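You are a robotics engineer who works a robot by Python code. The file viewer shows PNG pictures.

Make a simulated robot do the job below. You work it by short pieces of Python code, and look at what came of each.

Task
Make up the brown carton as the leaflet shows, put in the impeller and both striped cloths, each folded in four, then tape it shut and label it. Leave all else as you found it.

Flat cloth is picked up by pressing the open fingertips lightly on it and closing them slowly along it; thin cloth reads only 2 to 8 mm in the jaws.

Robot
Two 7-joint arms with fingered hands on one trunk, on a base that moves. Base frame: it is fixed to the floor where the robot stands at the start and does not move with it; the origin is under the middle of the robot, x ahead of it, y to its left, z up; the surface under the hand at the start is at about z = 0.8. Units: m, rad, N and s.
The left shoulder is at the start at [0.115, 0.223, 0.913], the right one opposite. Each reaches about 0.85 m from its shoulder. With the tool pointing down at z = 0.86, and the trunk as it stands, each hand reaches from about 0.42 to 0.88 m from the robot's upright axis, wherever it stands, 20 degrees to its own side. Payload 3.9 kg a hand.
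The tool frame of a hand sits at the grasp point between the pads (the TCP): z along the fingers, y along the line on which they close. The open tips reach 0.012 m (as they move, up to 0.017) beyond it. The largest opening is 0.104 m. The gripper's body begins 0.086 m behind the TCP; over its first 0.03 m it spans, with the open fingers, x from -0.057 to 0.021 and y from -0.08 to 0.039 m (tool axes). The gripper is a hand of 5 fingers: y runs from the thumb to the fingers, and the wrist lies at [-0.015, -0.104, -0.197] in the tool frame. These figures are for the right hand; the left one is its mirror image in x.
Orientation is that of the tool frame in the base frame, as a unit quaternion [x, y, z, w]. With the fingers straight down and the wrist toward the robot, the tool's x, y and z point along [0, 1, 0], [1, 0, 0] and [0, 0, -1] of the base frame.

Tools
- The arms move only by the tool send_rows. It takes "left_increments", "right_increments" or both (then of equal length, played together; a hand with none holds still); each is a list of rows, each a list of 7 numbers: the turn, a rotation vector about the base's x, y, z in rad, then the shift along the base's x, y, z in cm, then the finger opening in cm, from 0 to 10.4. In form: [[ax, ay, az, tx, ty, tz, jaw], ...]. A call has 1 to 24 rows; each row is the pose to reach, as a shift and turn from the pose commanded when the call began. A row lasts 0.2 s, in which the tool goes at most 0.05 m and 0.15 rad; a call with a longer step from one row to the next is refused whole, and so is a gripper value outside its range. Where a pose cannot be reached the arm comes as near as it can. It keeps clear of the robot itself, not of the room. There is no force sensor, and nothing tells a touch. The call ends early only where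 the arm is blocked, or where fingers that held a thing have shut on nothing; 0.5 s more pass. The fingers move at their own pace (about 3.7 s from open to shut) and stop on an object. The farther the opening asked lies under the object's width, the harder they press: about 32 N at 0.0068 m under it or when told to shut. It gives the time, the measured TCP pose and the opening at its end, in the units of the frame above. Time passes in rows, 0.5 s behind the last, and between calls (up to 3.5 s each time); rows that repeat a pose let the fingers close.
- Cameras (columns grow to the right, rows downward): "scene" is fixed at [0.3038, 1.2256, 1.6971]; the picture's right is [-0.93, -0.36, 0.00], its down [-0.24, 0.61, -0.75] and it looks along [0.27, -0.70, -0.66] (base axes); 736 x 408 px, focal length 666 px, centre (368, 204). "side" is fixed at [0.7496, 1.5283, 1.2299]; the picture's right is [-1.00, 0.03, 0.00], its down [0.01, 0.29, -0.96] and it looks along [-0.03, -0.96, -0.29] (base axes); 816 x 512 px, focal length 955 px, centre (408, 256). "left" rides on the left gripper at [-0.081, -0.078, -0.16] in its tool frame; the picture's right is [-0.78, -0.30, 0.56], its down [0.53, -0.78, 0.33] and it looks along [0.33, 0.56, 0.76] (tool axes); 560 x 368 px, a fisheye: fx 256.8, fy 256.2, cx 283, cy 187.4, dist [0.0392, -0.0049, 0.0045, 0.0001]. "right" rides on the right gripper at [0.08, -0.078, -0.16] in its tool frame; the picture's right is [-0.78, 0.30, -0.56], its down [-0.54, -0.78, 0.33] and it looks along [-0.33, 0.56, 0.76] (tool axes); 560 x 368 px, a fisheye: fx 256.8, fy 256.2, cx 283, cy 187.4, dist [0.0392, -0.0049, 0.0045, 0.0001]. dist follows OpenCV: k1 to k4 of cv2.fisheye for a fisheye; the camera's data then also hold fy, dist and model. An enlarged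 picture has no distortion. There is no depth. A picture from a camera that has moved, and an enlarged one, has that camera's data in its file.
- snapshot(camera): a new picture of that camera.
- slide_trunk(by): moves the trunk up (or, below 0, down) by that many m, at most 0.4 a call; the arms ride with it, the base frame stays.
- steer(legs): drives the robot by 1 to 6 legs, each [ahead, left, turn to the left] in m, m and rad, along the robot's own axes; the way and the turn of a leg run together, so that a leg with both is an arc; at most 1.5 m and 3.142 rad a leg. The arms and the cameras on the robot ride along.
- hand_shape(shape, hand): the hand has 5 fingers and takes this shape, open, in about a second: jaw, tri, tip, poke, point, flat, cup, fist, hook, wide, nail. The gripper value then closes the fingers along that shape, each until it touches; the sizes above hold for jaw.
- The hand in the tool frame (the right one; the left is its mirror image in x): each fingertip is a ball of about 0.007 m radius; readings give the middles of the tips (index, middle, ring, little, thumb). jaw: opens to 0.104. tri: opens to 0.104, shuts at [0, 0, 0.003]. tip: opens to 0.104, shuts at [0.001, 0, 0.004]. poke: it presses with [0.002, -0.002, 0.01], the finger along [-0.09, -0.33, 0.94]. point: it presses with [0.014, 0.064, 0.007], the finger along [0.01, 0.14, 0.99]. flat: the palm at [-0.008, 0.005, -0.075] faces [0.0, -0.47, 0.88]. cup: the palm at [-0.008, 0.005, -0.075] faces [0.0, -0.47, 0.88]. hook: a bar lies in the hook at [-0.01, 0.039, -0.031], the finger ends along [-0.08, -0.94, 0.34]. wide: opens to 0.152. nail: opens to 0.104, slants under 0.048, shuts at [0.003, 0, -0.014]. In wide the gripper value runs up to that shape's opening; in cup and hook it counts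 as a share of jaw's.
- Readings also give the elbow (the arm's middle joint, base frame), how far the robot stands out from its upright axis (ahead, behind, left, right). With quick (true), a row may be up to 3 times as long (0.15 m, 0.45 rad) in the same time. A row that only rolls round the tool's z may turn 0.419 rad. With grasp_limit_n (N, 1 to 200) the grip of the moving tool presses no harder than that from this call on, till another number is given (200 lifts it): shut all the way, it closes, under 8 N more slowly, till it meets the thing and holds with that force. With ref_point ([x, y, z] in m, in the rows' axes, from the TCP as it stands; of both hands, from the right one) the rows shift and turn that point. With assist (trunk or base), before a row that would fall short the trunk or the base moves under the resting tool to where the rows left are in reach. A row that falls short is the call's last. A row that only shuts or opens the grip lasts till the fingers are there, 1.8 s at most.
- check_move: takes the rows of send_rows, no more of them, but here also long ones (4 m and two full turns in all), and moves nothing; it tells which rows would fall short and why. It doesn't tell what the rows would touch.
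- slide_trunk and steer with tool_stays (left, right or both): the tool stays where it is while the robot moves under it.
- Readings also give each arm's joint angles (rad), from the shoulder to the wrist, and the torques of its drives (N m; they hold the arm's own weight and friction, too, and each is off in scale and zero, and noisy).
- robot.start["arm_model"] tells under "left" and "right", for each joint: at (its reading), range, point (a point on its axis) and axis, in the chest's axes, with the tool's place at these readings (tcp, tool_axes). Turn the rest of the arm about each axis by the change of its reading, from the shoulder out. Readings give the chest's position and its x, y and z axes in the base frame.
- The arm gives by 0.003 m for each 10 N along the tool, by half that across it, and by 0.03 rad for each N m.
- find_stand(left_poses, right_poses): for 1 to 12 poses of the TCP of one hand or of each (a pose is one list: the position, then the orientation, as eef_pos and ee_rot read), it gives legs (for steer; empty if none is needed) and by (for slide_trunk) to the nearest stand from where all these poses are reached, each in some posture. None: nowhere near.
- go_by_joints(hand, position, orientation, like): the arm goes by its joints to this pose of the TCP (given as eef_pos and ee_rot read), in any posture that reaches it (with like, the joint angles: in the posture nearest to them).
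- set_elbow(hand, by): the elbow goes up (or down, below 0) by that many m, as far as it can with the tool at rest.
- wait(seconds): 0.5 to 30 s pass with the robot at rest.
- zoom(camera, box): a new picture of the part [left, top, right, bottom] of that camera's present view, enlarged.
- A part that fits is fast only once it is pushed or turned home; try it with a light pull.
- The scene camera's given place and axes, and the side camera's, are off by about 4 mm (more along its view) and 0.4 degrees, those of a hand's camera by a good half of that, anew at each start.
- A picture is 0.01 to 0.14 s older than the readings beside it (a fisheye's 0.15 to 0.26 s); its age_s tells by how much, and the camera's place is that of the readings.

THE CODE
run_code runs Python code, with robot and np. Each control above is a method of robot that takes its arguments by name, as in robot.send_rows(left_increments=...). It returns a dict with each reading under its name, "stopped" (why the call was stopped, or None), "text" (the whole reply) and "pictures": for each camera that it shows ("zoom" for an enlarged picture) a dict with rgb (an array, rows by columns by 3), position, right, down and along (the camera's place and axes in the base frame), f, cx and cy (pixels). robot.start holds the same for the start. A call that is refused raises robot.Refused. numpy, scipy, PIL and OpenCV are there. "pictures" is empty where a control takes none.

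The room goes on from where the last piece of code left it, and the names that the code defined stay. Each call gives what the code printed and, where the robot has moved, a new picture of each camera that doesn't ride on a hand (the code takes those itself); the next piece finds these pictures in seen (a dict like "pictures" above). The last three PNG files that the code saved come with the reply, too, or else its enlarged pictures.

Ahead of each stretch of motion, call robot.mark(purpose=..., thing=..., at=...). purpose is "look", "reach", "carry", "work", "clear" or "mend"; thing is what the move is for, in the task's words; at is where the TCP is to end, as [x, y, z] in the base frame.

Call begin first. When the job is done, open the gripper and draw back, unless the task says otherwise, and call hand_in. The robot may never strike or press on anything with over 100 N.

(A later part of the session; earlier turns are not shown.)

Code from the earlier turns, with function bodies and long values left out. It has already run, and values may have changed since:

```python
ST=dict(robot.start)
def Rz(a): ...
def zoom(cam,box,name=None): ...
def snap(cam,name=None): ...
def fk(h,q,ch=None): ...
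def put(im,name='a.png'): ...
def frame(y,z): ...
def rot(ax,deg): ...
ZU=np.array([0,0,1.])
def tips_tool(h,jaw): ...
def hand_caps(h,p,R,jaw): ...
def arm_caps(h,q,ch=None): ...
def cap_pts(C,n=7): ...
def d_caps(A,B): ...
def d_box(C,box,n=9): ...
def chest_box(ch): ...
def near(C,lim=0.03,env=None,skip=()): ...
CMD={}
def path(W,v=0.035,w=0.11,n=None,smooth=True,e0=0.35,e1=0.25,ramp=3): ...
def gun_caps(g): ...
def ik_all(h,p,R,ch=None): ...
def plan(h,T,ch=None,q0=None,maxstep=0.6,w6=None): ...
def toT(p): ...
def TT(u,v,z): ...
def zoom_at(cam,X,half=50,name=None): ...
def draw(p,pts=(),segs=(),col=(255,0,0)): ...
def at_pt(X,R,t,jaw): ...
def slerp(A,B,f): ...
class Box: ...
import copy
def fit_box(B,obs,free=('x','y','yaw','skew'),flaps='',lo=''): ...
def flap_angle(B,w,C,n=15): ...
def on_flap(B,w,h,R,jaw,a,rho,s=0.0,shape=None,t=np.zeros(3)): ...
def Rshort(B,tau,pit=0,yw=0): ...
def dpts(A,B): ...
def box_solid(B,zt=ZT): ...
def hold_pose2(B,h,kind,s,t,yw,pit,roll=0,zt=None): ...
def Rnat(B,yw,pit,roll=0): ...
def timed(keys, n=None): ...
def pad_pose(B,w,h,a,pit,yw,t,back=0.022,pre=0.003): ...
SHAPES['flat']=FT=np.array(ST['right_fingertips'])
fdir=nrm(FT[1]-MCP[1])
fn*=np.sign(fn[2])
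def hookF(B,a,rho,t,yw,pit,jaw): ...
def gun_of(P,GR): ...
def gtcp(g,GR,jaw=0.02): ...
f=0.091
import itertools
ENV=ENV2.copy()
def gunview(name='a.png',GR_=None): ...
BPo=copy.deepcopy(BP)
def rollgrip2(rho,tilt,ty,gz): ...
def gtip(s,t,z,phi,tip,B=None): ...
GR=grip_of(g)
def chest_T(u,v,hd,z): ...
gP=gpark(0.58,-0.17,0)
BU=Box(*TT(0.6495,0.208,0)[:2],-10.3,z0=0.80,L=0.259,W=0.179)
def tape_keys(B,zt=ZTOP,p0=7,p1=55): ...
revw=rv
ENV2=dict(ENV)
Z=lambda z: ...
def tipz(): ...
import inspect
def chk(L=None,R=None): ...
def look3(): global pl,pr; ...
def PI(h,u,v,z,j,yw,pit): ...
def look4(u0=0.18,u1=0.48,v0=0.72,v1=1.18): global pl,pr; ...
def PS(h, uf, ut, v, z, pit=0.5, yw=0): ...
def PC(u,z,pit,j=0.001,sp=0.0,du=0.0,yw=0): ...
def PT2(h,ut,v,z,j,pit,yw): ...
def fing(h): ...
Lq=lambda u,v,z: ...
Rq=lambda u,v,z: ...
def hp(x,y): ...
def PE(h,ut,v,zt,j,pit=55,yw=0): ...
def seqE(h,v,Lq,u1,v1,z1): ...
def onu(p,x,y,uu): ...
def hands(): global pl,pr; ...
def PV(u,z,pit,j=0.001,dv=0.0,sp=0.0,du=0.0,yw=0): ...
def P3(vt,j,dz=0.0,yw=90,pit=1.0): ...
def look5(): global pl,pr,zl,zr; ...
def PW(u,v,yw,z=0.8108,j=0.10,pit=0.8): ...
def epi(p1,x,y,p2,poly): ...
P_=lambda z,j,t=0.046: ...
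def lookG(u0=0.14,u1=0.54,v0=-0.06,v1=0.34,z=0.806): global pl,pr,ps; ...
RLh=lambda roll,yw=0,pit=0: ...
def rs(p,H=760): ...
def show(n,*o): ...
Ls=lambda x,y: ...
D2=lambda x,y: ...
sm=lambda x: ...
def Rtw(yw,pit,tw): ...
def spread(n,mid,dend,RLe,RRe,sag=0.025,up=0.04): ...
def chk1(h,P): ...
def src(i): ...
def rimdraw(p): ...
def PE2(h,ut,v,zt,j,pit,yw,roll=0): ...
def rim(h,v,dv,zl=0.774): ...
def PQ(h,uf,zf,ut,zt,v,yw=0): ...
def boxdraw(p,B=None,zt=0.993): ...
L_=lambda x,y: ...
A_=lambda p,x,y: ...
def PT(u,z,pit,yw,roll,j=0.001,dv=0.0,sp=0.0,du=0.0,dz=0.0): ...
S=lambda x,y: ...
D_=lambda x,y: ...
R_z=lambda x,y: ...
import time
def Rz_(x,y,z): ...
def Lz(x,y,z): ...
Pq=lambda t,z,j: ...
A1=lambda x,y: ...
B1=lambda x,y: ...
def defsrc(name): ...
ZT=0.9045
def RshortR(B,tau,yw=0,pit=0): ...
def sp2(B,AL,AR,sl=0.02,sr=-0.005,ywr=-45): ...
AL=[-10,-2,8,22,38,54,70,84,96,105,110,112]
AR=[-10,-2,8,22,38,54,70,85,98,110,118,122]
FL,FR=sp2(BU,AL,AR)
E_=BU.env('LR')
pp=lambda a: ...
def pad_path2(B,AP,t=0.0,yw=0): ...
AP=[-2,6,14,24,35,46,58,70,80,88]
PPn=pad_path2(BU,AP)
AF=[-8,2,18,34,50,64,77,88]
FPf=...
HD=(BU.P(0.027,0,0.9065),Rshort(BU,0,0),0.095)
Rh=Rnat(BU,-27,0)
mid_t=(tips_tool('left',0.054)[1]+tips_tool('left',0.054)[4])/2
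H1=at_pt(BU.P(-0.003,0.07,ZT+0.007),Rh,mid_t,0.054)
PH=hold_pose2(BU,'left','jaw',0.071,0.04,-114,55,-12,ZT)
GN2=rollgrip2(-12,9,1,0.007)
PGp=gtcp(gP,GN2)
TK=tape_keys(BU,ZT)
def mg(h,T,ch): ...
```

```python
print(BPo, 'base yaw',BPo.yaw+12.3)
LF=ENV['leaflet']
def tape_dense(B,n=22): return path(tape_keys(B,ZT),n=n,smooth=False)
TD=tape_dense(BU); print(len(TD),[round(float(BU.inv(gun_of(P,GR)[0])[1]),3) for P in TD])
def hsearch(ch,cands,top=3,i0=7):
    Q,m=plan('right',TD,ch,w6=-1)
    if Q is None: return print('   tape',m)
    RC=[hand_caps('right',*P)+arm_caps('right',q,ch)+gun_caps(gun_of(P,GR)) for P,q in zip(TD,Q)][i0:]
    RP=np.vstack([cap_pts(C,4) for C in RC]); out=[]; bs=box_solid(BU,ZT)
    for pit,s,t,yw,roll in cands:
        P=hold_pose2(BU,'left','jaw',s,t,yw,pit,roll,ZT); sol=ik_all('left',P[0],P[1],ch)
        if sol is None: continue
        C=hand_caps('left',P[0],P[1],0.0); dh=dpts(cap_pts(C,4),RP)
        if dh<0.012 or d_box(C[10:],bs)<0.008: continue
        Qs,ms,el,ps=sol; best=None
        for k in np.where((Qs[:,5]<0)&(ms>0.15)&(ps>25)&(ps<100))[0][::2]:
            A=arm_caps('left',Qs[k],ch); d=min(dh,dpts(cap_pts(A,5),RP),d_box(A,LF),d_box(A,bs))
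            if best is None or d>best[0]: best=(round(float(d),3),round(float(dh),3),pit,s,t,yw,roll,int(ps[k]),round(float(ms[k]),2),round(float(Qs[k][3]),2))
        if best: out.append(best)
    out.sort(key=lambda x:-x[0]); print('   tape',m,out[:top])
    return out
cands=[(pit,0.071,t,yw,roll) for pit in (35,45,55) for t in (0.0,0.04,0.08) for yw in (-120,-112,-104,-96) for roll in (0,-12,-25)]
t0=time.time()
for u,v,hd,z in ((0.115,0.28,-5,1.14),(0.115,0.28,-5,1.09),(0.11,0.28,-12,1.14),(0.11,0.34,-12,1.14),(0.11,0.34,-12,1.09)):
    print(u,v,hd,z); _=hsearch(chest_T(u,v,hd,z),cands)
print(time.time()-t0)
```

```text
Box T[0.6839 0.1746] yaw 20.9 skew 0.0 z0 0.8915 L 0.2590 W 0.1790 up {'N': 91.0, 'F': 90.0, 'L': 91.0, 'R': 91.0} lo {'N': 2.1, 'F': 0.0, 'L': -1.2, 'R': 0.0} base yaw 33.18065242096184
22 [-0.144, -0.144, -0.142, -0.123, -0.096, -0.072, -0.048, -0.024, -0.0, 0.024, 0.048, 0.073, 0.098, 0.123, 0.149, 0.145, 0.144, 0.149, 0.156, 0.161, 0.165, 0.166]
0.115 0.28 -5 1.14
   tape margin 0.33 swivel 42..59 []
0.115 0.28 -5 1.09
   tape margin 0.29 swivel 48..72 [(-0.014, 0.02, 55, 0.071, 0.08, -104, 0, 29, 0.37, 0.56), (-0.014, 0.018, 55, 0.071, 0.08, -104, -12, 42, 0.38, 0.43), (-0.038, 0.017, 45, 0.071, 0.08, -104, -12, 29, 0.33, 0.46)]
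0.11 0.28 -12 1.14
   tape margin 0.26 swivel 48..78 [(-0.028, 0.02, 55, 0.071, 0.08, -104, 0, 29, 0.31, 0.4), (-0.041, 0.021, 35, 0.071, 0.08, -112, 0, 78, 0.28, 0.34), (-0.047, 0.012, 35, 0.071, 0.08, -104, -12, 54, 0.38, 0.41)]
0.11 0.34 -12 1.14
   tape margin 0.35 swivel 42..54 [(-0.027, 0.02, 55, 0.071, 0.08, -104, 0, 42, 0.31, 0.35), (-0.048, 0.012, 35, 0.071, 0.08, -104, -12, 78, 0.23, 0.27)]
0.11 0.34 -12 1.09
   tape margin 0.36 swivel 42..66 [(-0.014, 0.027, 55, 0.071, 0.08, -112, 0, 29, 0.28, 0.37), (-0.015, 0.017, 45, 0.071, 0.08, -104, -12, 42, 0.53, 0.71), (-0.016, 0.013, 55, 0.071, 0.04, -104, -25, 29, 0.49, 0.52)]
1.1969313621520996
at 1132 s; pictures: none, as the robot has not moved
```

```python
def mkB(u,v,ywT):
    c=TT(u,v,0); return Box(c[0],c[1],ywT-12.3,0,0.8,0.259,0.179)
def hs2(B,ch,cands,i0=8,psr=(20,100)):
    TD=tape_dense(B); Q,m=plan('right',TD,ch,w6=-1)
    if Q is None: return None
    RC=[hand_caps('right',*P)+arm_caps('right',q,ch)+gun_caps(gun_of(P,GR)) for P,q in zip(TD,Q)]
    cb=chest_box(ch); dch=min(d_box(C[:16]+C[19:],cb) for C in RC[12:]); RC=RC[i0:]
    RP=np.vstack([cap_pts(C,4) for C in RC]); out=[]; bs=box_solid(B,ZT)
    for pit,s,t,yw,roll in cands:
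        P=hold_pose2(B,'left','jaw',s,t,yw,pit,roll,ZT); sol=ik_all('left',P[0],P[1],ch)
        if sol is None: continue
        C=hand_caps('left',P[0],P[1],0.0); dh=dpts(cap_pts(C,4),RP)
        if dh<0.012 or d_box(C[10:],bs)<0.008: continue
        Qs,ms,el,ps=sol; best=None
        for k in np.where((Qs[:,5]<0)&(ms>0.15)&(ps>psr[0])&(ps<psr[1]))[0][::2]:
            A=arm_caps('left',Qs[k],ch); d=min(dh,dpts(cap_pts(A,5),RP),d_box(A,LF),d_box(A,bs))
            if best is None or d>best[0]: best=(round(float(d),3),round(float(dh),3),pit,s,t,yw,roll,int(ps[k]),round(float(ms[k]),2),round(float(Qs[k][3]),2))
        if best: out.append(best)
    out.sort(key=lambda x:-x[0])
    return (m,round(float(dch),3),out[0]) if out else None
cands=[(pit,0.071,t,yw,roll) for pit in (40,55,65) for t in (0.02,0.06,0.09) for yw in (-122,-114,-106) for roll in (0,-12,-25)]
t0=time.time(); res_=[]
for psi in (2,12,22,32):
  for ah in (0.48,0.53,0.58):
    for rt in (0.0,0.08,0.16):
      for z in (1.10,1.15,1.20):
        B=mkB(0.115+ah,0.19,psi); o=hs2(B,chest_T(0.115,0.19+rt,0,z),cands)
        if o: res_.append((o[2][0],psi,ah,rt,z,o))
res_.sort(key=lambda x:-x[0]); print(time.time()-t0,len(res_))
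for psi in (2,12,22,32):
    for r_ in [x for x in res_ if x[1]==psi][:6]: print(r_[1:])
```

```text
30.63846445083618 68
(2, 0.48, 0.08, 1.1, ('margin 0.04 swivel 42..78', 0.101, (0.011, 0.025, 65, 0.071, 0.06, -106, 0, 48, 0.29, 0.67)))
(2, 0.48, 0.16, 1.1, ('margin 0.03 swivel 36..66', 0.1, (0.01, 0.025, 65, 0.071, 0.06, -106, 0, 24, 0.35, 0.56)))
(2, 0.48, 0.0, 1.1, ('margin 0.04 swivel 48..90', 0.102, (-0.001, 0.028, 55, 0.071, 0.09, -106, 0, 36, 0.29, 0.76)))
(2, 0.48, 0.16, 1.15, ('margin 0.08 swivel 29..42', 0.121, (-0.023, 0.028, 55, 0.071, 0.09, -106, 0, 48, 0.22, 0.26)))
(2, 0.48, 0.08, 1.15, ('margin 0.10 swivel 36..48', 0.121, (-0.027, 0.028, 55, 0.071, 0.09, -106, 0, 24, 0.28, 0.42)))
(2, 0.48, 0.0, 1.15, ('margin 0.12 swivel 54..78', 0.123, (-0.041, 0.028, 55, 0.071, 0.09, -106, 0, 42, 0.16, 0.27)))
(12, 0.48, 0.16, 1.1, ('margin 0.04 swivel 36..54', 0.077, (0.026, 0.029, 65, 0.071, 0.02, -114, 0, 48, 0.29, 0.63)))
(12, 0.48, 0.08, 1.1, ('margin 0.09 swivel 42..66', 0.078, (0.019, 0.034, 65, 0.071, 0.02, -114, -25, 48, 0.31, 0.77)))
(12, 0.48, 0.0, 1.1, ('margin 0.15 swivel 48..84', 0.08, (0.012, 0.027, 55, 0.071, 0.06, -114, 0, 48, 0.44, 0.94)))
(12, 0.48, 0.16, 1.15, ('margin 0.09 swivel 36..42', 0.097, (0.012, 0.026, 55, 0.071, 0.06, -106, -25, 24, 0.41, 0.73)))
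(12, 0.48, 0.08, 1.15, ('margin 0.15 swivel 36..42', 0.097, (0.009, 0.015, 55, 0.071, 0.06, -106, -12, 36, 0.63, 0.88)))
(12, 0.53, 0.08, 1.1, ('margin 0.26 swivel 42..48', 0.126, (0.008, 0.015, 55, 0.071, 0.06, -106, -12, 24, 0.52, 0.71)))
(22, 0.48, 0.0, 1.1, ('margin 0.20 swivel 42..66', 0.063, (0.034, 0.034, 55, 0.071, 0.02, -114, -25, 48, 0.49, 1.09)))
(22, 0.48, 0.08, 1.1, ('margin 0.10 swivel 36..54', 0.062, (0.034, 0.034, 55, 0.071, 0.02, -114, -25, 24, 0.55, 1.09)))
(22, 0.48, 0.08, 1.15, ('margin 0.15 swivel 42..42', 0.081, (0.03, 0.03, 65, 0.071, 0.02, -114, -12, 36, 0.5, 0.86)))
(22, 0.48, 0.16, 1.15, ('margin 0.04 swivel 36..42', 0.081, (0.03, 0.031, 55, 0.071, 0.02, -114, -12, 48, 0.47, 0.82)))
(22, 0.48, 0.16, 1.2, ('margin 0.11 swivel 24..36', 0.091, (0.026, 0.026, 40, 0.071, 0.09, -114, 0, 72, 0.35, 1.08)))
(22, 0.53, 0.08, 1.1, ('margin 0.26 swivel 42..48', 0.11, (0.025, 0.025, 55, 0.071, 0.02, -114, 0, 48, 0.48, 0.84)))
(32, 0.48, 0.0, 1.1, ('margin 0.20 swivel 36..54', 0.053, (0.034, 0.034, 55, 0.071, 0.09, -106, -25, 59, 0.37, 1.63)))
(32, 0.48, 0.0, 1.15, ('margin 0.25 swivel 42..42', 0.072, (0.034, 0.034, 55, 0.071, 0.09, -106, -25, 59, 0.34, 1.46)))
(32, 0.48, 0.0, 1.2, ('margin 0.31 swivel 36..42', 0.082, (0.034, 0.034, 55, 0.071, 0.09, -106, -25, 59, 0.3, 1.28)))
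(32, 0.48, 0.08, 1.1, ('margin 0.05 swivel 42..54', 0.053, (0.034, 0.034, 55, 0.071, 0.09, -106, -25, 96, 0.16, 1.68)))
(32, 0.48, 0.08, 1.15, ('margin 0.10 swivel 42..42', 0.072, (0.034, 0.034, 55, 0.071, 0.09, -106, -25, 59, 0.36, 1.52)))
(32, 0.48, 0.08, 1.2, ('margin 0.16 swivel 18..36', 0.082, (0.034, 0.034, 55, 0.071, 0.02, -114, -25, 48, 0.45, 0.96)))
at 1132 s; pictures: none, as the robot has not moved
```

```python
good=[x for x in res_ if float(x[5][0].split()[1])>=0.22 and x[0]>=0.015]
for r_ in good: print(r_[1:])
```

```text
(32, 0.48, 0.0, 1.15, ('margin 0.25 swivel 42..42', 0.072, (0.034, 0.034, 55, 0.071, 0.09, -106, -25, 59, 0.34, 1.46)))
(32, 0.48, 0.0, 1.2, ('margin 0.31 swivel 36..42', 0.082, (0.034, 0.034, 55, 0.071, 0.09, -106, -25, 59, 0.3, 1.28)))
(32, 0.53, 0.0, 1.1, ('margin 0.36 swivel 42..48', 0.102, (0.028, 0.03, 55, 0.071, 0.02, -122, -12, 24, 0.55, 0.9)))
(32, 0.53, 0.0, 1.2, ('margin 0.28 swivel 18..42', 0.132, (0.028, 0.028, 55, 0.071, 0.09, -106, 0, 59, 0.27, 1.12)))
(32, 0.53, 0.08, 1.15, ('margin 0.25 swivel 29..42', 0.121, (0.027, 0.031, 55, 0.071, 0.02, -114, -12, 59, 0.23, 0.9)))
(32, 0.53, 0.0, 1.15, ('margin 0.37 swivel 42..42', 0.121, (0.026, 0.026, 40, 0.071, 0.09, -114, 0, 72, 0.37, 1.25)))
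(22, 0.53, 0.08, 1.1, ('margin 0.26 swivel 42..48', 0.11, (0.025, 0.025, 55, 0.071, 0.02, -114, 0, 48, 0.48, 0.84)))
(32, 0.58, 0.0, 1.1, ('margin 0.41 swivel 42..48', 0.151, (0.025, 0.025, 55, 0.071, 0.02, -114, 0, 48, 0.45, 0.8)))
(32, 0.58, 0.08, 1.1, ('margin 0.34 swivel 29..48', 0.151, (0.024, 0.025, 55, 0.071, 0.02, -114, 0, 24, 0.51, 0.82)))
(22, 0.48, 0.0, 1.15, ('margin 0.26 swivel 42..48', 0.082, (0.021, 0.034, 65, 0.071, 0.02, -114, -25, 48, 0.31, 0.86)))
(22, 0.48, 0.0, 1.2, ('margin 0.33 swivel 36..42', 0.092, (0.019, 0.028, 55, 0.071, 0.09, -106, 0, 36, 0.65, 1.07)))
(32, 0.58, 0.16, 1.1, ('margin 0.22 swivel 6..48', 0.15, (0.019, 0.019, 40, 0.071, 0.02, -114, 0, 24, 0.35, 0.78)))
(22, 0.53, 0.0, 1.1, ('margin 0.36 swivel 42..59', 0.111, (0.017, 0.03, 65, 0.071, 0.02, -114, -12, 48, 0.28, 0.73)))
at 1132 s; pictures: none, as the robot has not moved
```

```python
print({k:v for k,v in ST.items() if 'stand' in k or 'travel' in k})
for z_ in (1.19,1.14,1.10,1.06):
    cb=chest_box(chest_T(0.116,0.2,0,z_)); Cn=np.array([cb[0]+cb[1]@(cb[2]*s_) for s_ in itertools.product((-1,1),repeat=3)]); k=toT(Cn); print(z_,k[(k[:,0]>0.1)].round(3).tolist())
res2=[]
for hd in (-15,-22,-30):
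  for v in (0.30,0.36,0.42,0.48):
    for z in (1.05,1.09,1.13):
        o=hs2(BU,chest_T(0.11,v,hd,z),cands)
        if o: res2.append((o[2][0],hd,v,z,o))
res2.sort(key=lambda x:-x[0])
for r_ in res2[:12]: print(r_[1:])
```

```text
{'trunk travel left (down, up)': [-0.308, 0.084], 'stands out': [0.66, 0.36, 0.31, 0.54]}
1.19 [[0.197, 0.06, 0.987], [0.206, 0.06, 1.287], [0.197, 0.34, 0.987], [0.206, 0.34, 1.287]]
1.14 [[0.201, 0.06, 0.933], [0.221, 0.06, 1.232], [0.201, 0.34, 0.933], [0.221, 0.34, 1.232]]
1.1 [[0.205, 0.06, 0.889], [0.239, 0.06, 1.187], [0.205, 0.34, 0.889], [0.239, 0.34, 1.187]]
1.06 [[0.209, 0.06, 0.845], [0.258, 0.06, 1.141], [0.209, 0.34, 0.845], [0.258, 0.34, 1.141]]
(-30, 0.36, 1.05, ('margin 0.17 swivel 42..108', 0.091, (0.007, 0.028, 65, 0.071, 0.02, -122, 0, 24, 0.32, 0.78)))
(-22, 0.3, 1.05, ('margin 0.13 swivel 54..108', 0.091, (0.006, 0.03, 65, 0.071, 0.02, -114, -12, 24, 0.43, 0.88)))
(-30, 0.36, 1.09, ('margin 0.18 swivel 42..96', 0.116, (0.003, 0.034, 55, 0.071, 0.02, -114, -25, 48, 0.42, 0.77)))
(-22, 0.36, 1.05, ('margin 0.31 swivel 48..96', 0.108, (0.002, 0.031, 55, 0.071, 0.02, -114, -12, 36, 0.52, 0.8)))
(-22, 0.42, 1.05, ('margin 0.36 swivel 42..66', 0.127, (0.002, 0.025, 55, 0.071, 0.02, -114, 0, 24, 0.52, 0.73)))
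(-22, 0.48, 1.05, ('margin 0.44 swivel 42..54', 0.149, (0.002, 0.029, 65, 0.071, 0.02, -114, 0, 36, 0.2, 0.24)))
(-30, 0.42, 1.09, ('margin 0.33 swivel 42..78', 0.142, (0.002, 0.034, 55, 0.071, 0.02, -114, -25, 36, 0.55, 0.62)))
(-30, 0.42, 1.05, ('margin 0.31 swivel 42..84', 0.117, (0.001, 0.029, 40, 0.071, 0.02, -114, -12, 36, 0.54, 0.9)))
(-30, 0.3, 1.09, ('margin 0.01 swivel 48..102', 0.102, (0.0, 0.034, 65, 0.071, 0.02, -114, -25, 48, 0.26, 0.89)))
(-30, 0.48, 1.09, ('margin 0.37 swivel 42..54', 0.169, (0.0, 0.029, 65, 0.071, 0.02, -114, 0, 24, 0.36, 0.4)))
(-15, 0.3, 1.05, ('margin 0.25 swivel 54..102', 0.106, (-0.001, 0.018, 55, 0.071, 0.02, -106, -25, 59, 0.22, 0.85)))
(-15, 0.42, 1.05, ('margin 0.39 swivel 42..54', 0.132, (-0.001, 0.018, 55, 0.071, 0.02, -106, -25, 36, 0.52, 0.59)))
at 1132 s; pictures: none, as the robot has not moved
```

```python
def keysets(B):
    FL,FR=sp2(B,AL,AR); PPn=pad_path2(B,AP,yw=-5)
    FPf=[hookF(B,a,np.interp(a,[-8,50,90],[0.076,0.066,0.061]),0.06,-40,np.interp(a,[-8,30,88],[-2,-5,-12]),np.interp(a,[-8,88],[0.09,0.08])) for a in AF]
    HD=(B.P(0.027,0,0.9065),Rshort(B,0,0),0.095); H1=at_pt(B.P(-0.003,0.07,ZT+0.007),Rnat(B,-40,0),mid_t,0.054)
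    return FL,FR,PPn,FPf,HD,H1
b=ST['robot x, y, heading']; bT=toT([b[0],b[1],0]); hd0=np.degrees(b[2])+12.3; print(bT,hd0)
cands2=[(pit,0.071,t,yw,roll) for pit in (40,48,55,62) for t in (0.0,0.02,0.05,0.08) for yw in (-122,-114,-106,-98) for roll in (0,-12,-25)]
for (u,v,yw) in ((0.622,0.19,30),(0.622,0.17,30),(0.61,0.18,26),(0.635,0.18,32)):
    B=mkB(u,v,yw); FL,FR,PPn,FPf,HD,H1=keysets(B)
    for z in (1.19,1.15,1.12):
        ch=chest_T(bT[0],bT[1],hd0,z)
        print(u,v,yw,z,'|FL',mg('left',FL[::2]+[HD],ch),'|FR',mg('right',FR[::2],ch),'|pad',mg('right',PPn,ch),'|hook',mg('left',FPf+[H1],ch),'|',hs2(B,ch,cands2,psr=(30,85)))
```

```text
[0.0973 0.1816 0.    ] -0.41966305190427455
0.622 0.19 30 1.19 |FL 0.58/36..36 e0.94 |FR 0.34/48..48 e1.03 |pad 0.41/66..66 e0.97 |hook 0.33/59..59 e1.02 | ('margin 0.32 swivel 36..42', 0.126, (0.025, 0.025, 55, 0.071, 0.08, -106, 0, 36, 0.7, 1.1))
0.622 0.19 30 1.15 |FL 0.51/36..36 e0.91 |FR 0.44/48..48 e0.99 |pad 0.28/59..59 e0.92 |hook 0.38/72..72 e1.05 | ('margin 0.38 swivel 42..42', 0.117, (0.025, 0.025, 55, 0.071, 0.08, -106, 0, 36, 0.72, 1.26))
0.622 0.19 30 1.12 |FL 0.46/36..36 e0.90 |FR 0.44/48..48 e0.97 |pad 0.18/59..59 e0.89 |hook 0.39/78..78 e1.05 | ('margin 0.37 swivel 42..48', 0.107, (0.032, 0.034, 62, 0.071, 0.0, -114, -25, 48, 0.34, 0.91))
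0.622 0.17 30 1.19 |FL 0.56/36..36 e0.94 |FR 0.24/48..48 e1.02 |pad 0.40/72..72 e0.98 |hook 0.39/66..66 e1.05 | ('margin 0.32 swivel 29..42', 0.126, (0.029, 0.029, 62, 0.071, 0.08, -106, 0, 36, 0.56, 1.04))
0.622 0.17 30 1.15 |FL 0.49/36..36 e0.91 |FR 0.41/48..48 e0.99 |pad 0.26/66..66 e0.94 |hook 0.37/72..72 e1.05 | ('margin 0.38 swivel 42..42', 0.117, (0.029, 0.032, 48, 0.071, 0.08, -106, -25, 72, 0.17, 1.17))
0.622 0.17 30 1.12 |FL 0.44/36..36 e0.89 |FR 0.40/48..48 e0.97 |pad 0.16/59..59 e0.89 |hook 0.38/78..78 e1.05 | ('margin 0.35 swivel 42..48', 0.107, (0.035, 0.035, 62, 0.071, 0.02, -114, -25, 36, 0.57, 0.98))
0.61 0.18 26 1.19 |FL 0.60/36..36 e0.94 |FR 0.54/48..48 e1.01 |pad 0.38/66..66 e0.97 |hook 0.35/59..59 e1.02 | ('margin 0.38 swivel 42..42', 0.117, (0.023, 0.025, 55, 0.071, 0.08, -106, 0, 36, 0.69, 1.05))
0.61 0.18 26 1.15 |FL 0.51/36..36 e0.92 |FR 0.52/48..48 e0.98 |pad 0.24/59..59 e0.92 |hook 0.40/72..72 e1.05 | ('margin 0.36 swivel 42..42', 0.109, (0.025, 0.025, 55, 0.071, 0.08, -106, 0, 36, 0.71, 1.21))
0.61 0.18 26 1.12 |FL 0.45/36..36 e0.90 |FR 0.51/48..48 e0.96 |pad 0.14/59..59 e0.89 |hook 0.33/72..72 e1.03 | ('margin 0.34 swivel 42..48', 0.098, (0.035, 0.035, 62, 0.071, 0.02, -114, -25, 48, 0.35, 0.93))
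0.635 0.18 32 1.19 |FL 0.57/36..36 e0.94 |FR unreach 0 |pad 0.44/72..72 e0.98 |hook 0.33/59..59 e1.03 | ('margin 0.29 swivel 18..42', 0.138, (0.026, 0.029, 62, 0.071, 0.08, -106, 0, 48, 0.34, 1.02))
0.635 0.18 32 1.15 |FL 0.50/36..36 e0.91 |FR unreach 0 |pad 0.31/59..59 e0.92 |hook 0.37/72..72 e1.05 | ('margin 0.34 swivel 42..42', 0.129, (0.028, 0.029, 62, 0.071, 0.02, -114, 0, 36, 0.54, 0.82))
0.635 0.18 32 1.12 |FL 0.45/36..36 e0.90 |FR 0.29/48..48 e0.98 |pad 0.21/54..54 e0.87 |hook 0.38/78..78 e1.05 | ('margin 0.40 swivel 42..48', 0.119, (0.034, 0.034, 55, 0.071, 0.02, -114, -25, 36, 0.68, 0.93))
at 1132 s; pictures: none, as the robot has not moved
```

```python
BT=mkB(0.62,0.182,28)
def pinchL(B,z,j,s=0.018): return (B.P(s,0.128,z),Rshort(B,0,0),j)
cl,cr=CMD['left'],CMD['right']
L1=timed([(0,cl),(5,(BU.P(0.008,0.06,1.042),slerp(cl[1],Rshort(BU,0,0),0.6),0.03)),(9,pinchL(BU,1.022,0.032)),(13,pinchL(BU,0.976,0.028))])
FL,FR=sp2(BT,AL,AR,sr=0.0,ywr=-55)
Rw=(FR[0][0]+Z(0.085)-BT.T*0.012,FR[0][1],0.0)
R1=timed([(0,cr),(13,Rw)])
_=revw(L1,R1,ENV2)
for P in L1[8:]: print(np.round(BU.inv(P[0]),3),near(hand_caps('left',*P),0.03,ENV2))
c=chk(L1,R1)
print(c if isinstance(c,str) else '')
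```

```text
left n 13 ikerr 0.0000 margin 0.35 (J6 row 0) elbow z min 1.106 q [ 1.26  0.51 -0.93  1.1   1.65 -1.51 -1.04] {}
right n 13 ikerr 0.0000 margin 0.41 (J6 row 12) elbow z min 1.051 q [ 1.28  0.36 -0.5   0.79  1.56 -1.6  -0.7 ] {}
 arms 0.140 row 0 chest 0.248 steps [0.026, 0.061] [0.016, 0.076]
  near: F:L 0.020@12, L:L 0.011@12
[0.018 0.128 1.022] {'L': 0.028}
[0.018 0.128 1.011] {'L': 0.019}
[0.018 0.128 0.996] {'F': 0.025, 'L': 0.012}
[0.018 0.128 0.982] {'F': 0.02, 'L': 0.011}
[0.018 0.128 0.976] {'F': 0.02, 'L': 0.011}
every row is in reach
left fingertips at the last pose, as now bent (base frame): [[0.71, 0.17, 0.972], [0.726, 0.167, 0.972], [0.743, 0.163, 0.976], [0.756, 0.159, 0.988], [0.723, 0.207, 0.973]]
right fingertips at the last pose, as now bent (base frame): [[0.702, -0.1, 1.06], [0.715, -0.109, 1.054], [0.729, -0.119, 1.051], [0.743, -0.131, 1.057], [0.675, -0.139, 1.046]]
at 1132 s; pictures: scene, side
```

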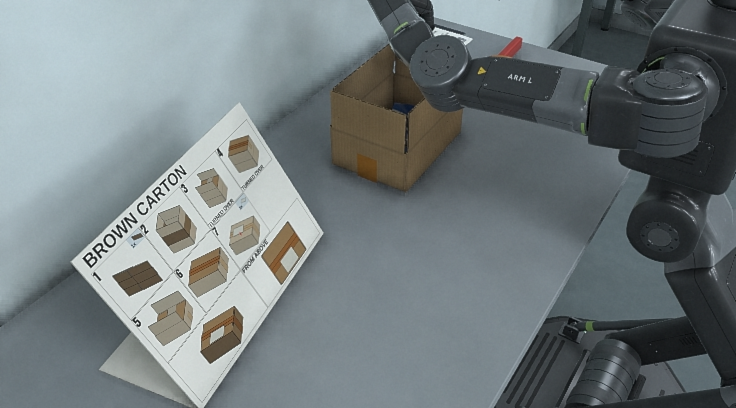

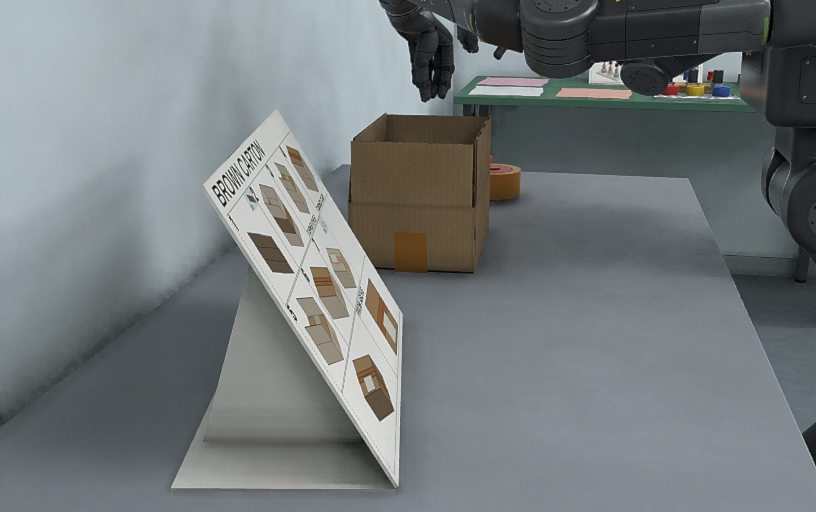

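```python
zd=zoom('side',[330,95,520,285]); zl=snap('left')
sg=[s_ for s_ in BU.segs((1,))]
put(np.hstack([rs({'rgb':draw(zd,segs=sg)},640),rs({'rgb':draw(zl,segs=sg)},640)]),'z1.png')
```

```text
at 1132 s; pictures: z1.png
```

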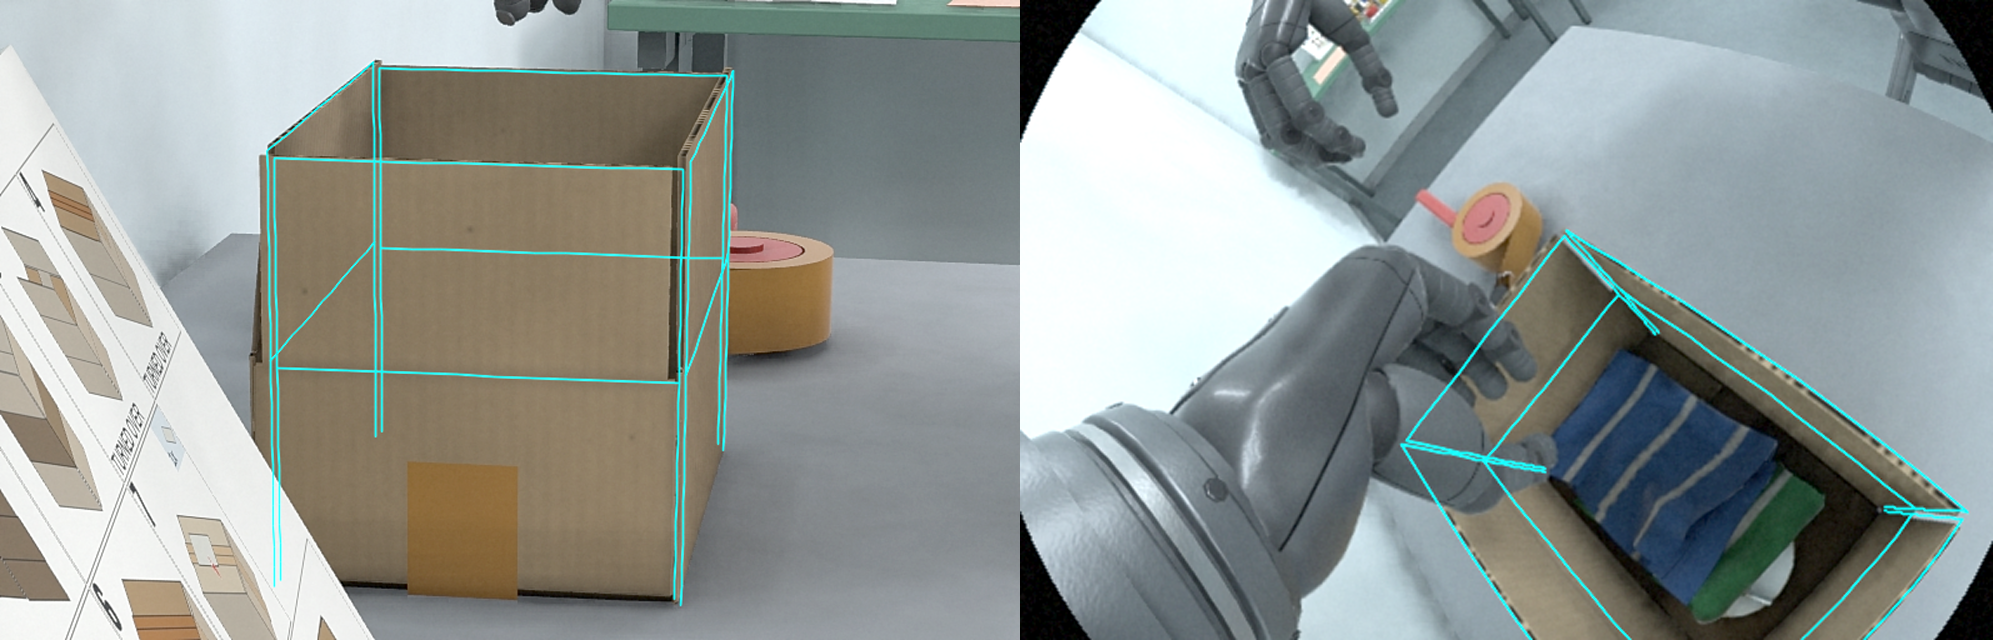

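```python
za=zoom('side',[335,130,415,280]); zb=zoom('scene',[320,40,480,200])
put(np.hstack([rs(za,760)[:,350:900],rs(zb,760)[:,250:1100]]),'z1.png')
print(za['rgb'].shape, zb['rgb'].shape)
```

```text
(512, 816, 3) (408, 736, 3)
at 1132 s; pictures: z1.png
```

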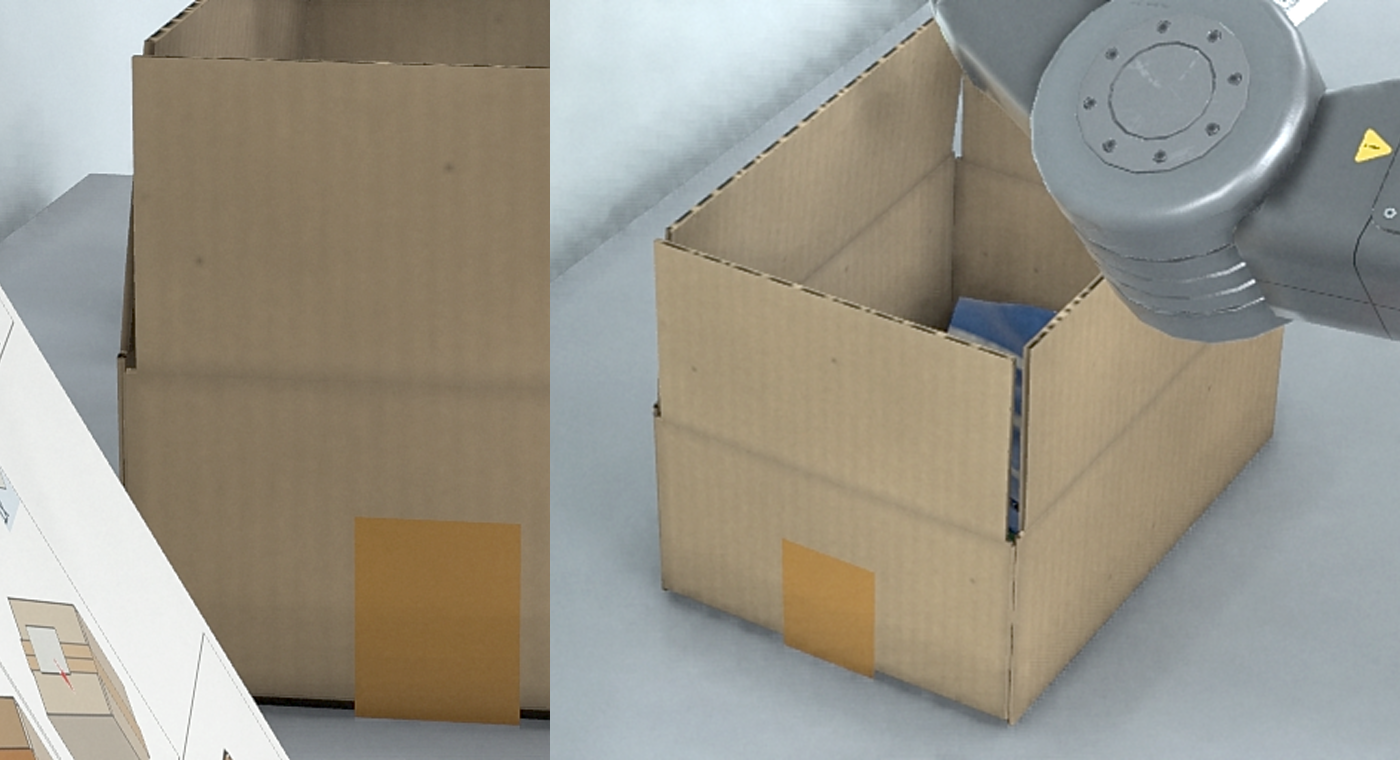

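```python
zd=zoom('side',[330,95,520,285]); zb=zoom('scene',[320,40,480,200])
zl1=zoom_at('left',BU.P(0,0.0,0.95),150); zr1=zoom_at('right',BU.P(0,0.0,0.93),110)
put(rs(zd,1024),'z1.png'); put(np.hstack([rs(zl1,980),rs(zr1,980)]),'z2.png'); put(rs(zb,816),'z3.png')
```

```text
at 1132 s; pictures: z1.png, z2.png, z3.png
```

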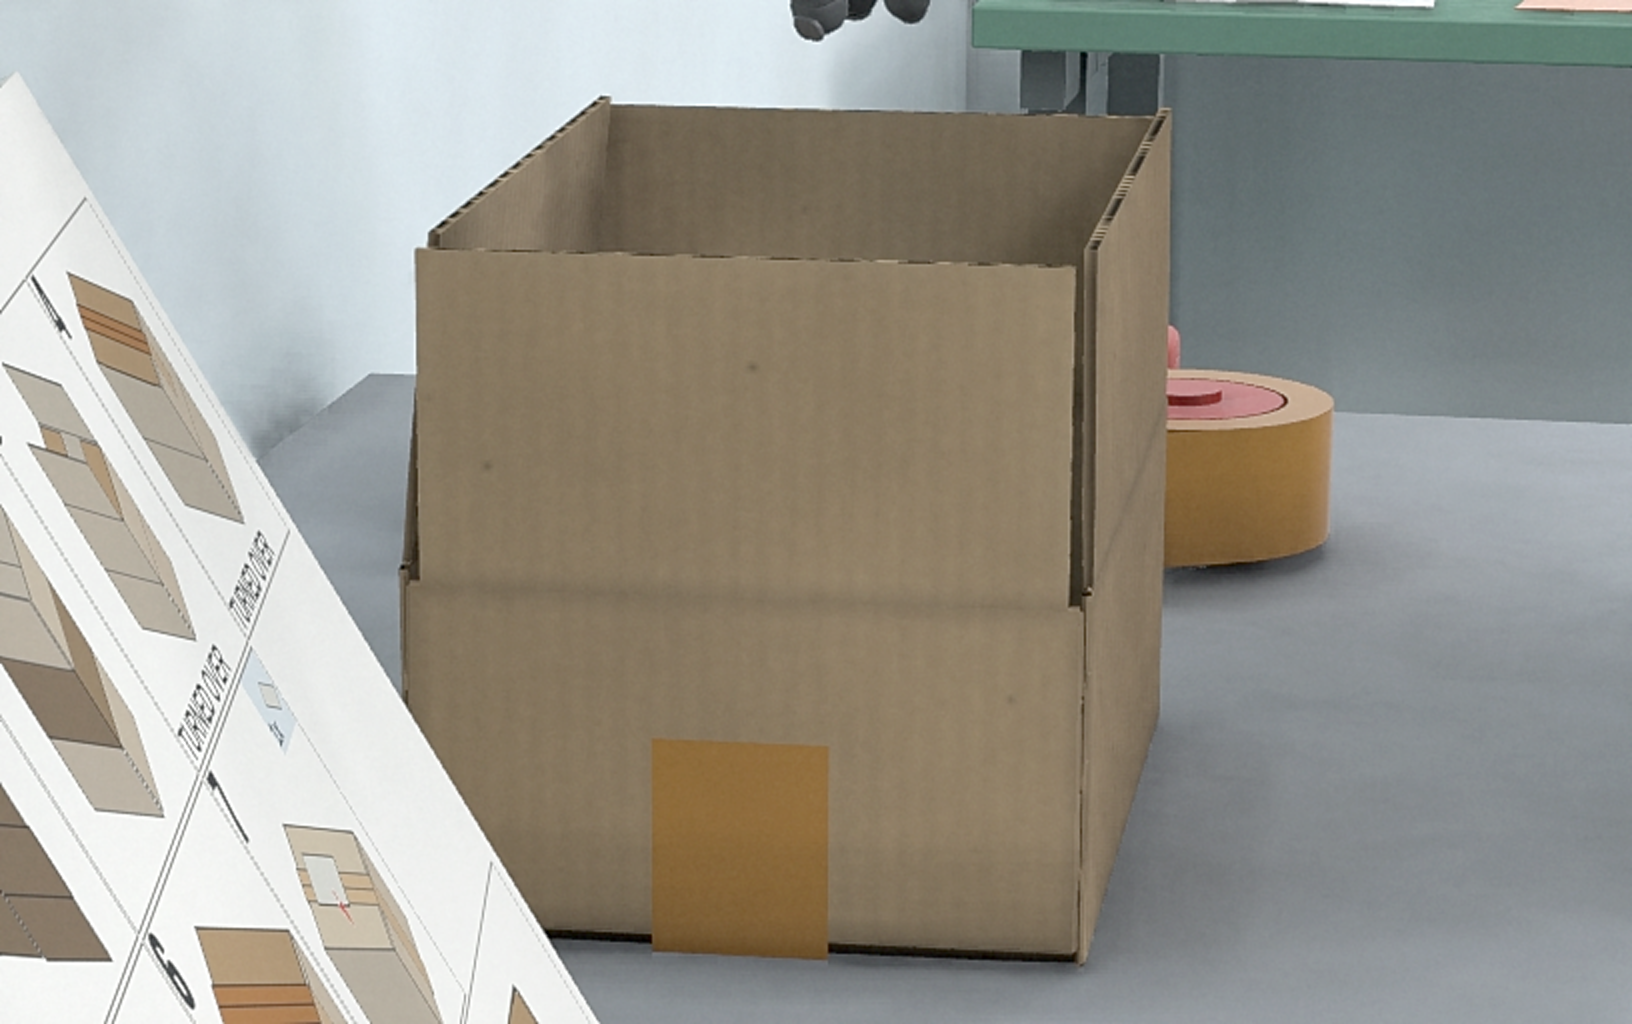

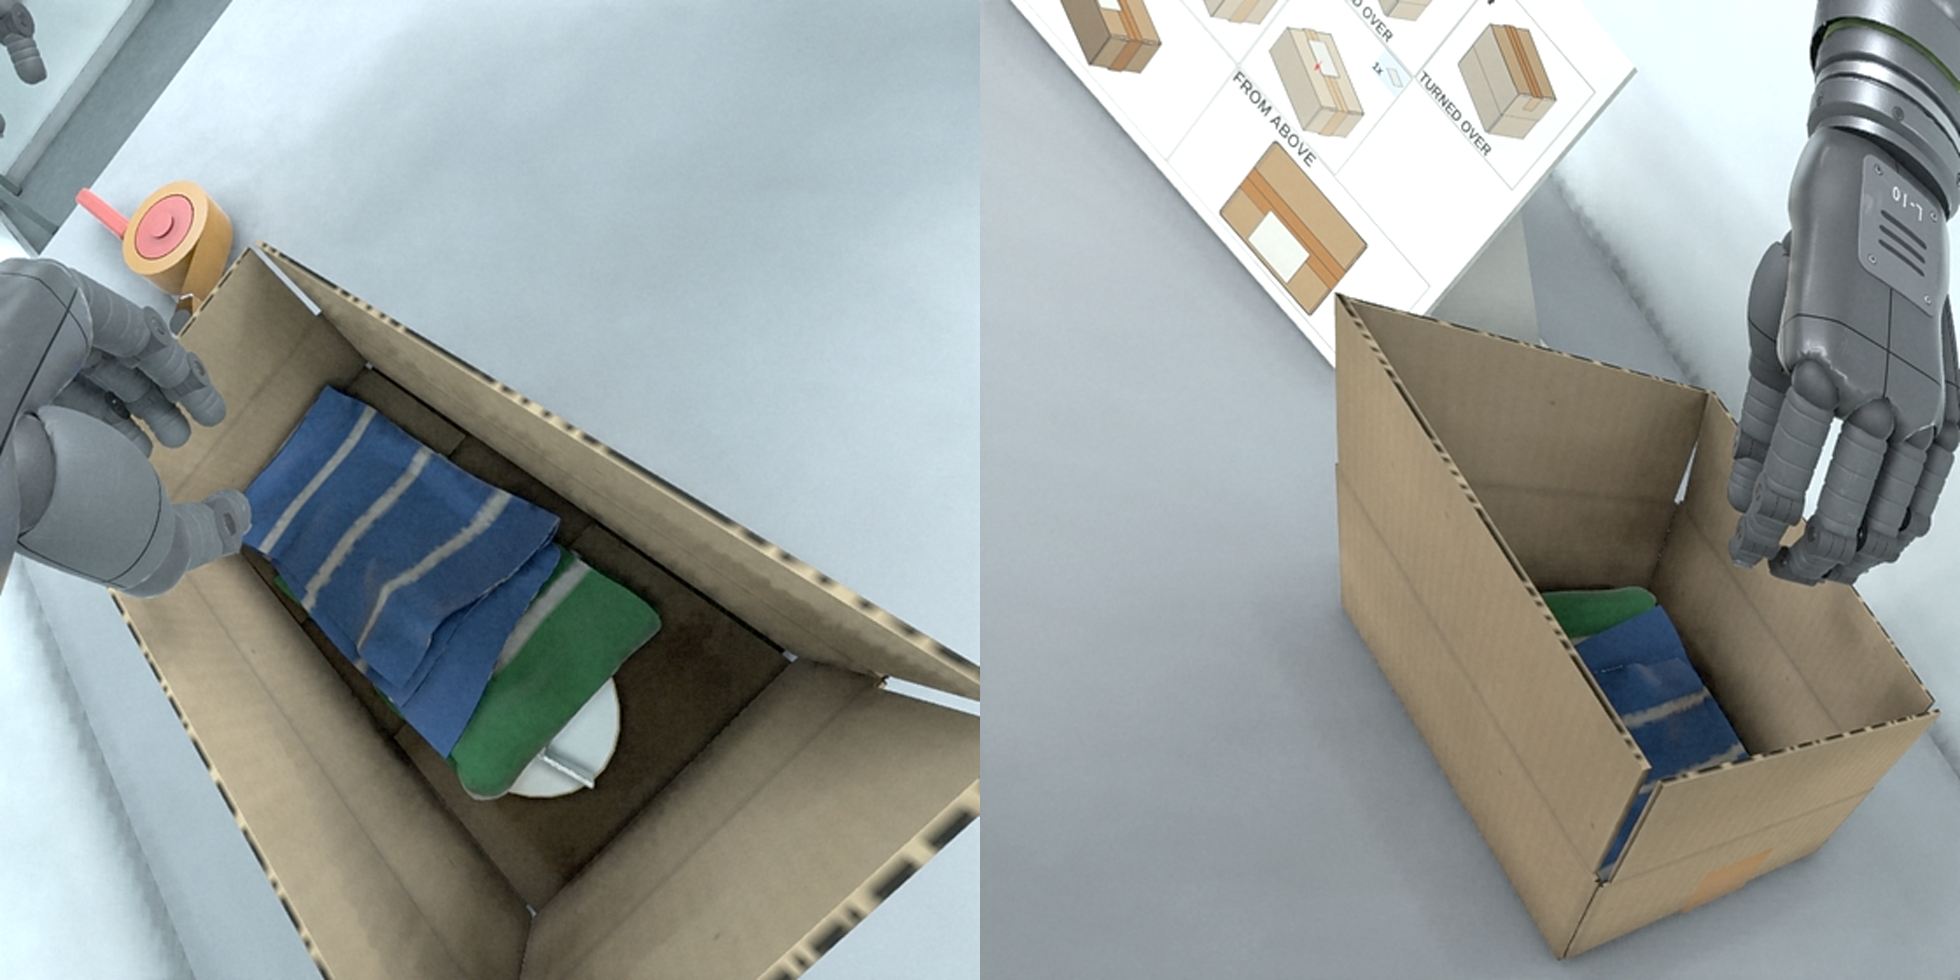

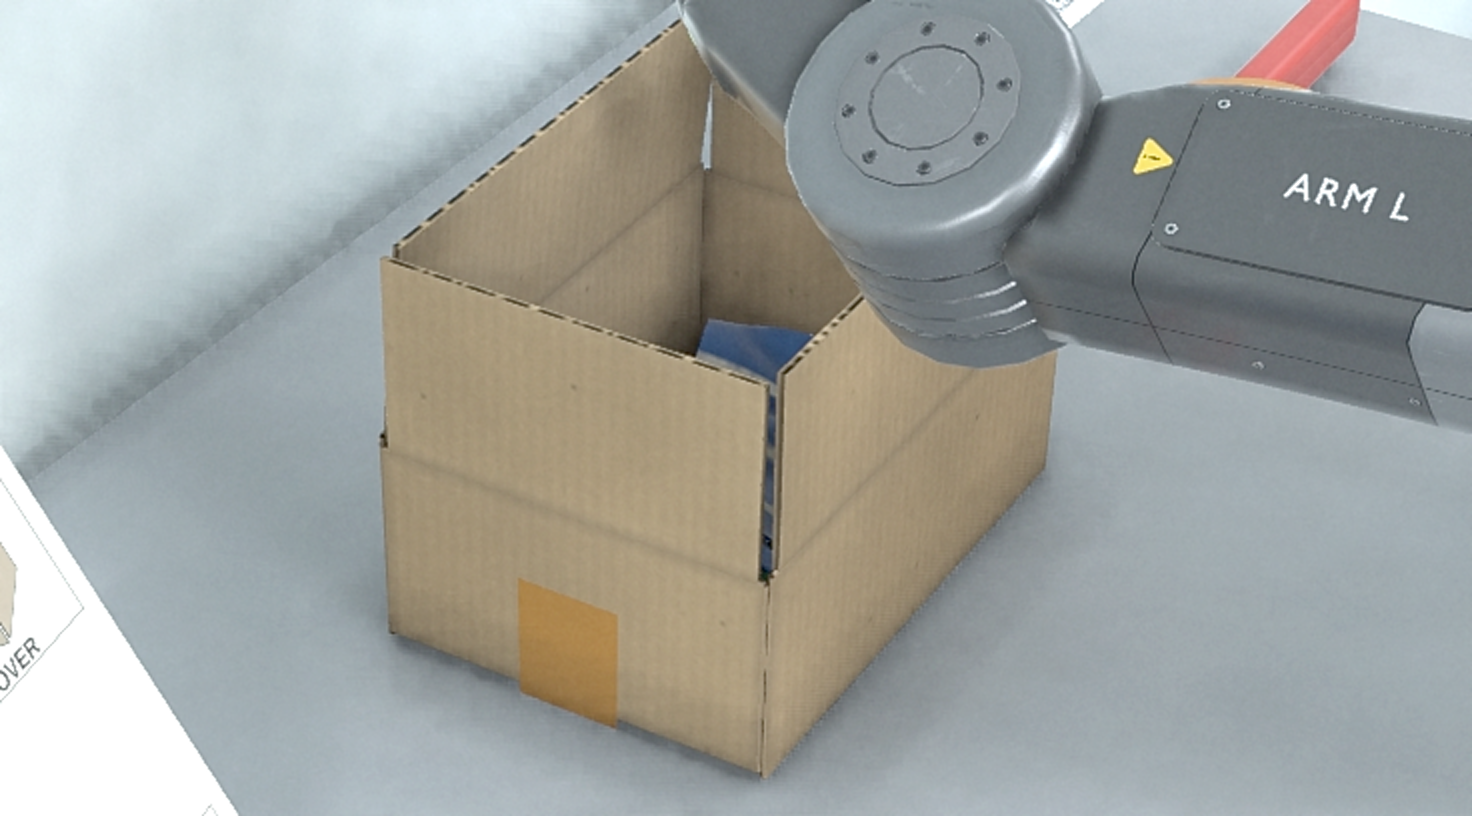

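```python
k2=560/980
obs=[(zd,x/2,y/2,*r) for x,y,*r in ((435,232,'F',1,0,f),(604,99,'F',1,1,f),(1091,248,'N',1,0,f),(1163,111,'N',1,1,f),(416,250,'L',1,1,f),(1076,267,'L',1,0,f),(405,567,'F',1,0,0),(1088,592,'N',1,0,0),(419,580,'L',1,1,0),(1069,606,'L',1,0,0),(1080,962,'N',-1,0,0),(1159,716,'N',-1,1,0))]
obs+=[(zr1,(x-980)*k2,y*k2,*r) for x,y,*r in ((1339,295,'N',1,0,f),(1648,768,'N',1,1,f),(1661,784,'R',1,0,f),(1938,711,'R',1,1,f),(1932,705,'F',1,1,f),(1712,394,'F',1,0,f),(1600,881,'N',1,1,0),(1563,957,'N',-1,1,0),(1812,853,'F',-1,1,0),(1343,607,'N',-1,0,0),(1337,465,'N',1,0,0))]
obs+=[(zl1,x*k2,y*k2,*r) for x,y,*r in ((261,243,'N',1,1,f),(250,249,'R',1,0,f),(319,314,'R',1,0,0),(885,680,'N',1,0,0))]
obs+=[(zb,x/2,y/2,*r) for x,y,*r in ((398,248,'F',1,0,f),(385,260,'L',1,1,f),(769,386,'L',1,0,f),(783,375,'N',1,0,f),(772,574,'N',1,0,0),(382,438,'F',1,0,0),(765,778,'N',-1,0,0),(390,633,'F',-1,0,0),(1046,466,'N',-1,1,0))]
BF=fit_box(BU,obs,free=('x','y','yaw','skew','z0','L','W'),flaps='NFLR')
print(BU.inv([BF.x,BF.y,0]))
```

```text
res mm [1.6 3.6 2.  3.6 0.6 1.5 1.9 1.2 1.  1.8 0.6 0.3 3.5 3.4 0.2 2.9 2.4 4.3 1.4 0.6 4.1 9.5 9.8 3.1 3.4 2.9 0.5 1.9 1.9 1.3 2.  1.2 2.1 0.7 2.7 1.4]
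Box T[0.6523 0.2074] yaw -10.9 skew 0.2 z0 0.8012 L 0.2610 W 0.1824 up {'N': -0.1, 'F': 5.4, 'L': -1.0, 'R': -1.5} lo {'N': 0.0, 'F': 0.0, 'L': 0.0, 'R': 0.0}
[ 0.0028 -0.0007  0.    ]
at 1132 s; pictures: none, as the robot has not moved
```

```python
BF.W=0.180; BF.L=0.2595; BF.skew=0
def Fpush(B,P):
    C=hand_caps('left',*P)
    for a in np.arange(6,-20,-0.5):
        if d_box(C,B.flap('F',a),25)>0: return a
def pinchL(B,z,j,s=0.018): return (B.P(s,0.1305,z),Rshort(B,0,0),j)
for s in (0.018,0.025,0.03,0.035,0.04): print(s,Fpush(BF,pinchL(BF,0.969,0.003,s)),Fpush(BF,pinchL(BF,0.969,0.025,s)))
cl,cr=CMD['left'],CMD['right']
L1=timed([(0,cl),(5,(BF.P(0.006,0.06,1.042),slerp(cl[1],Rshort(BF,0,0),0.6),0.03)),(9,pinchL(BF,1.022,0.03,0.014)),(13,pinchL(BF,0.972,0.026,0.018)),(16,pinchL(BF,0.969,0.016,0.036))])
BT=copy.deepcopy(BF); c_=TT(0.622,0.182,0); BT.x,BT.y,BT.yaw=c_[0],c_[1],28-12.3
FL,FR=sp2(BT,AL,AR,sr=0.0,ywr=-55)
Rw=(FR[0][0]+Z(0.07)-BT.T*0.012,FR[0][1],0.0)
R1=timed([(0,cr),(16,Rw)])
print(d_box(hand_caps('right',*Rw),BF.flap('R')),[Fpush(BF,P) for P in L1[9:]])
_=revw(L1,R1,ENV2); c=chk(L1,R1)
```

```text
0.018 6.0 6.0
0.025 6.0 6.0
0.03 4.5 4.5
0.035 1.5 1.5
0.04 -1.5 -1.5
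0.054772229470735304 [np.float64(6.0), np.float64(6.0), np.float64(6.0), np.float64(6.0), np.float64(6.0), np.float64(3.5), np.float64(1.0)]
left n 16 ikerr 0.0000 margin 0.35 (J6 row 0) elbow z min 1.106 q [ 1.3   0.44 -0.94  0.93  1.65 -1.52 -1.15] {}
right n 16 ikerr 0.0000 margin 0.42 (J6 row 15) elbow z min 1.051 q [ 1.26  0.36 -0.5   0.77  1.56 -1.58 -0.73] {}
 arms 0.140 row 0 chest 0.247 steps [0.026, 0.059] [0.014, 0.062]
  near: F:L -0.002@15, L:L 0.006@15
every row is in reach
left fingertips at the last pose, as now bent (base frame): [[0.731, 0.167, 0.965], [0.748, 0.164, 0.965], [0.765, 0.16, 0.969], [0.778, 0.155, 0.981], [0.745, 0.205, 0.966]]
right fingertips at the last pose, as now bent (base frame): [[0.704, -0.1, 1.046], [0.717, -0.11, 1.04], [0.731, -0.12, 1.038], [0.745, -0.132, 1.044], [0.677, -0.139, 1.032]]
at 1132 s; pictures: scene, side
```

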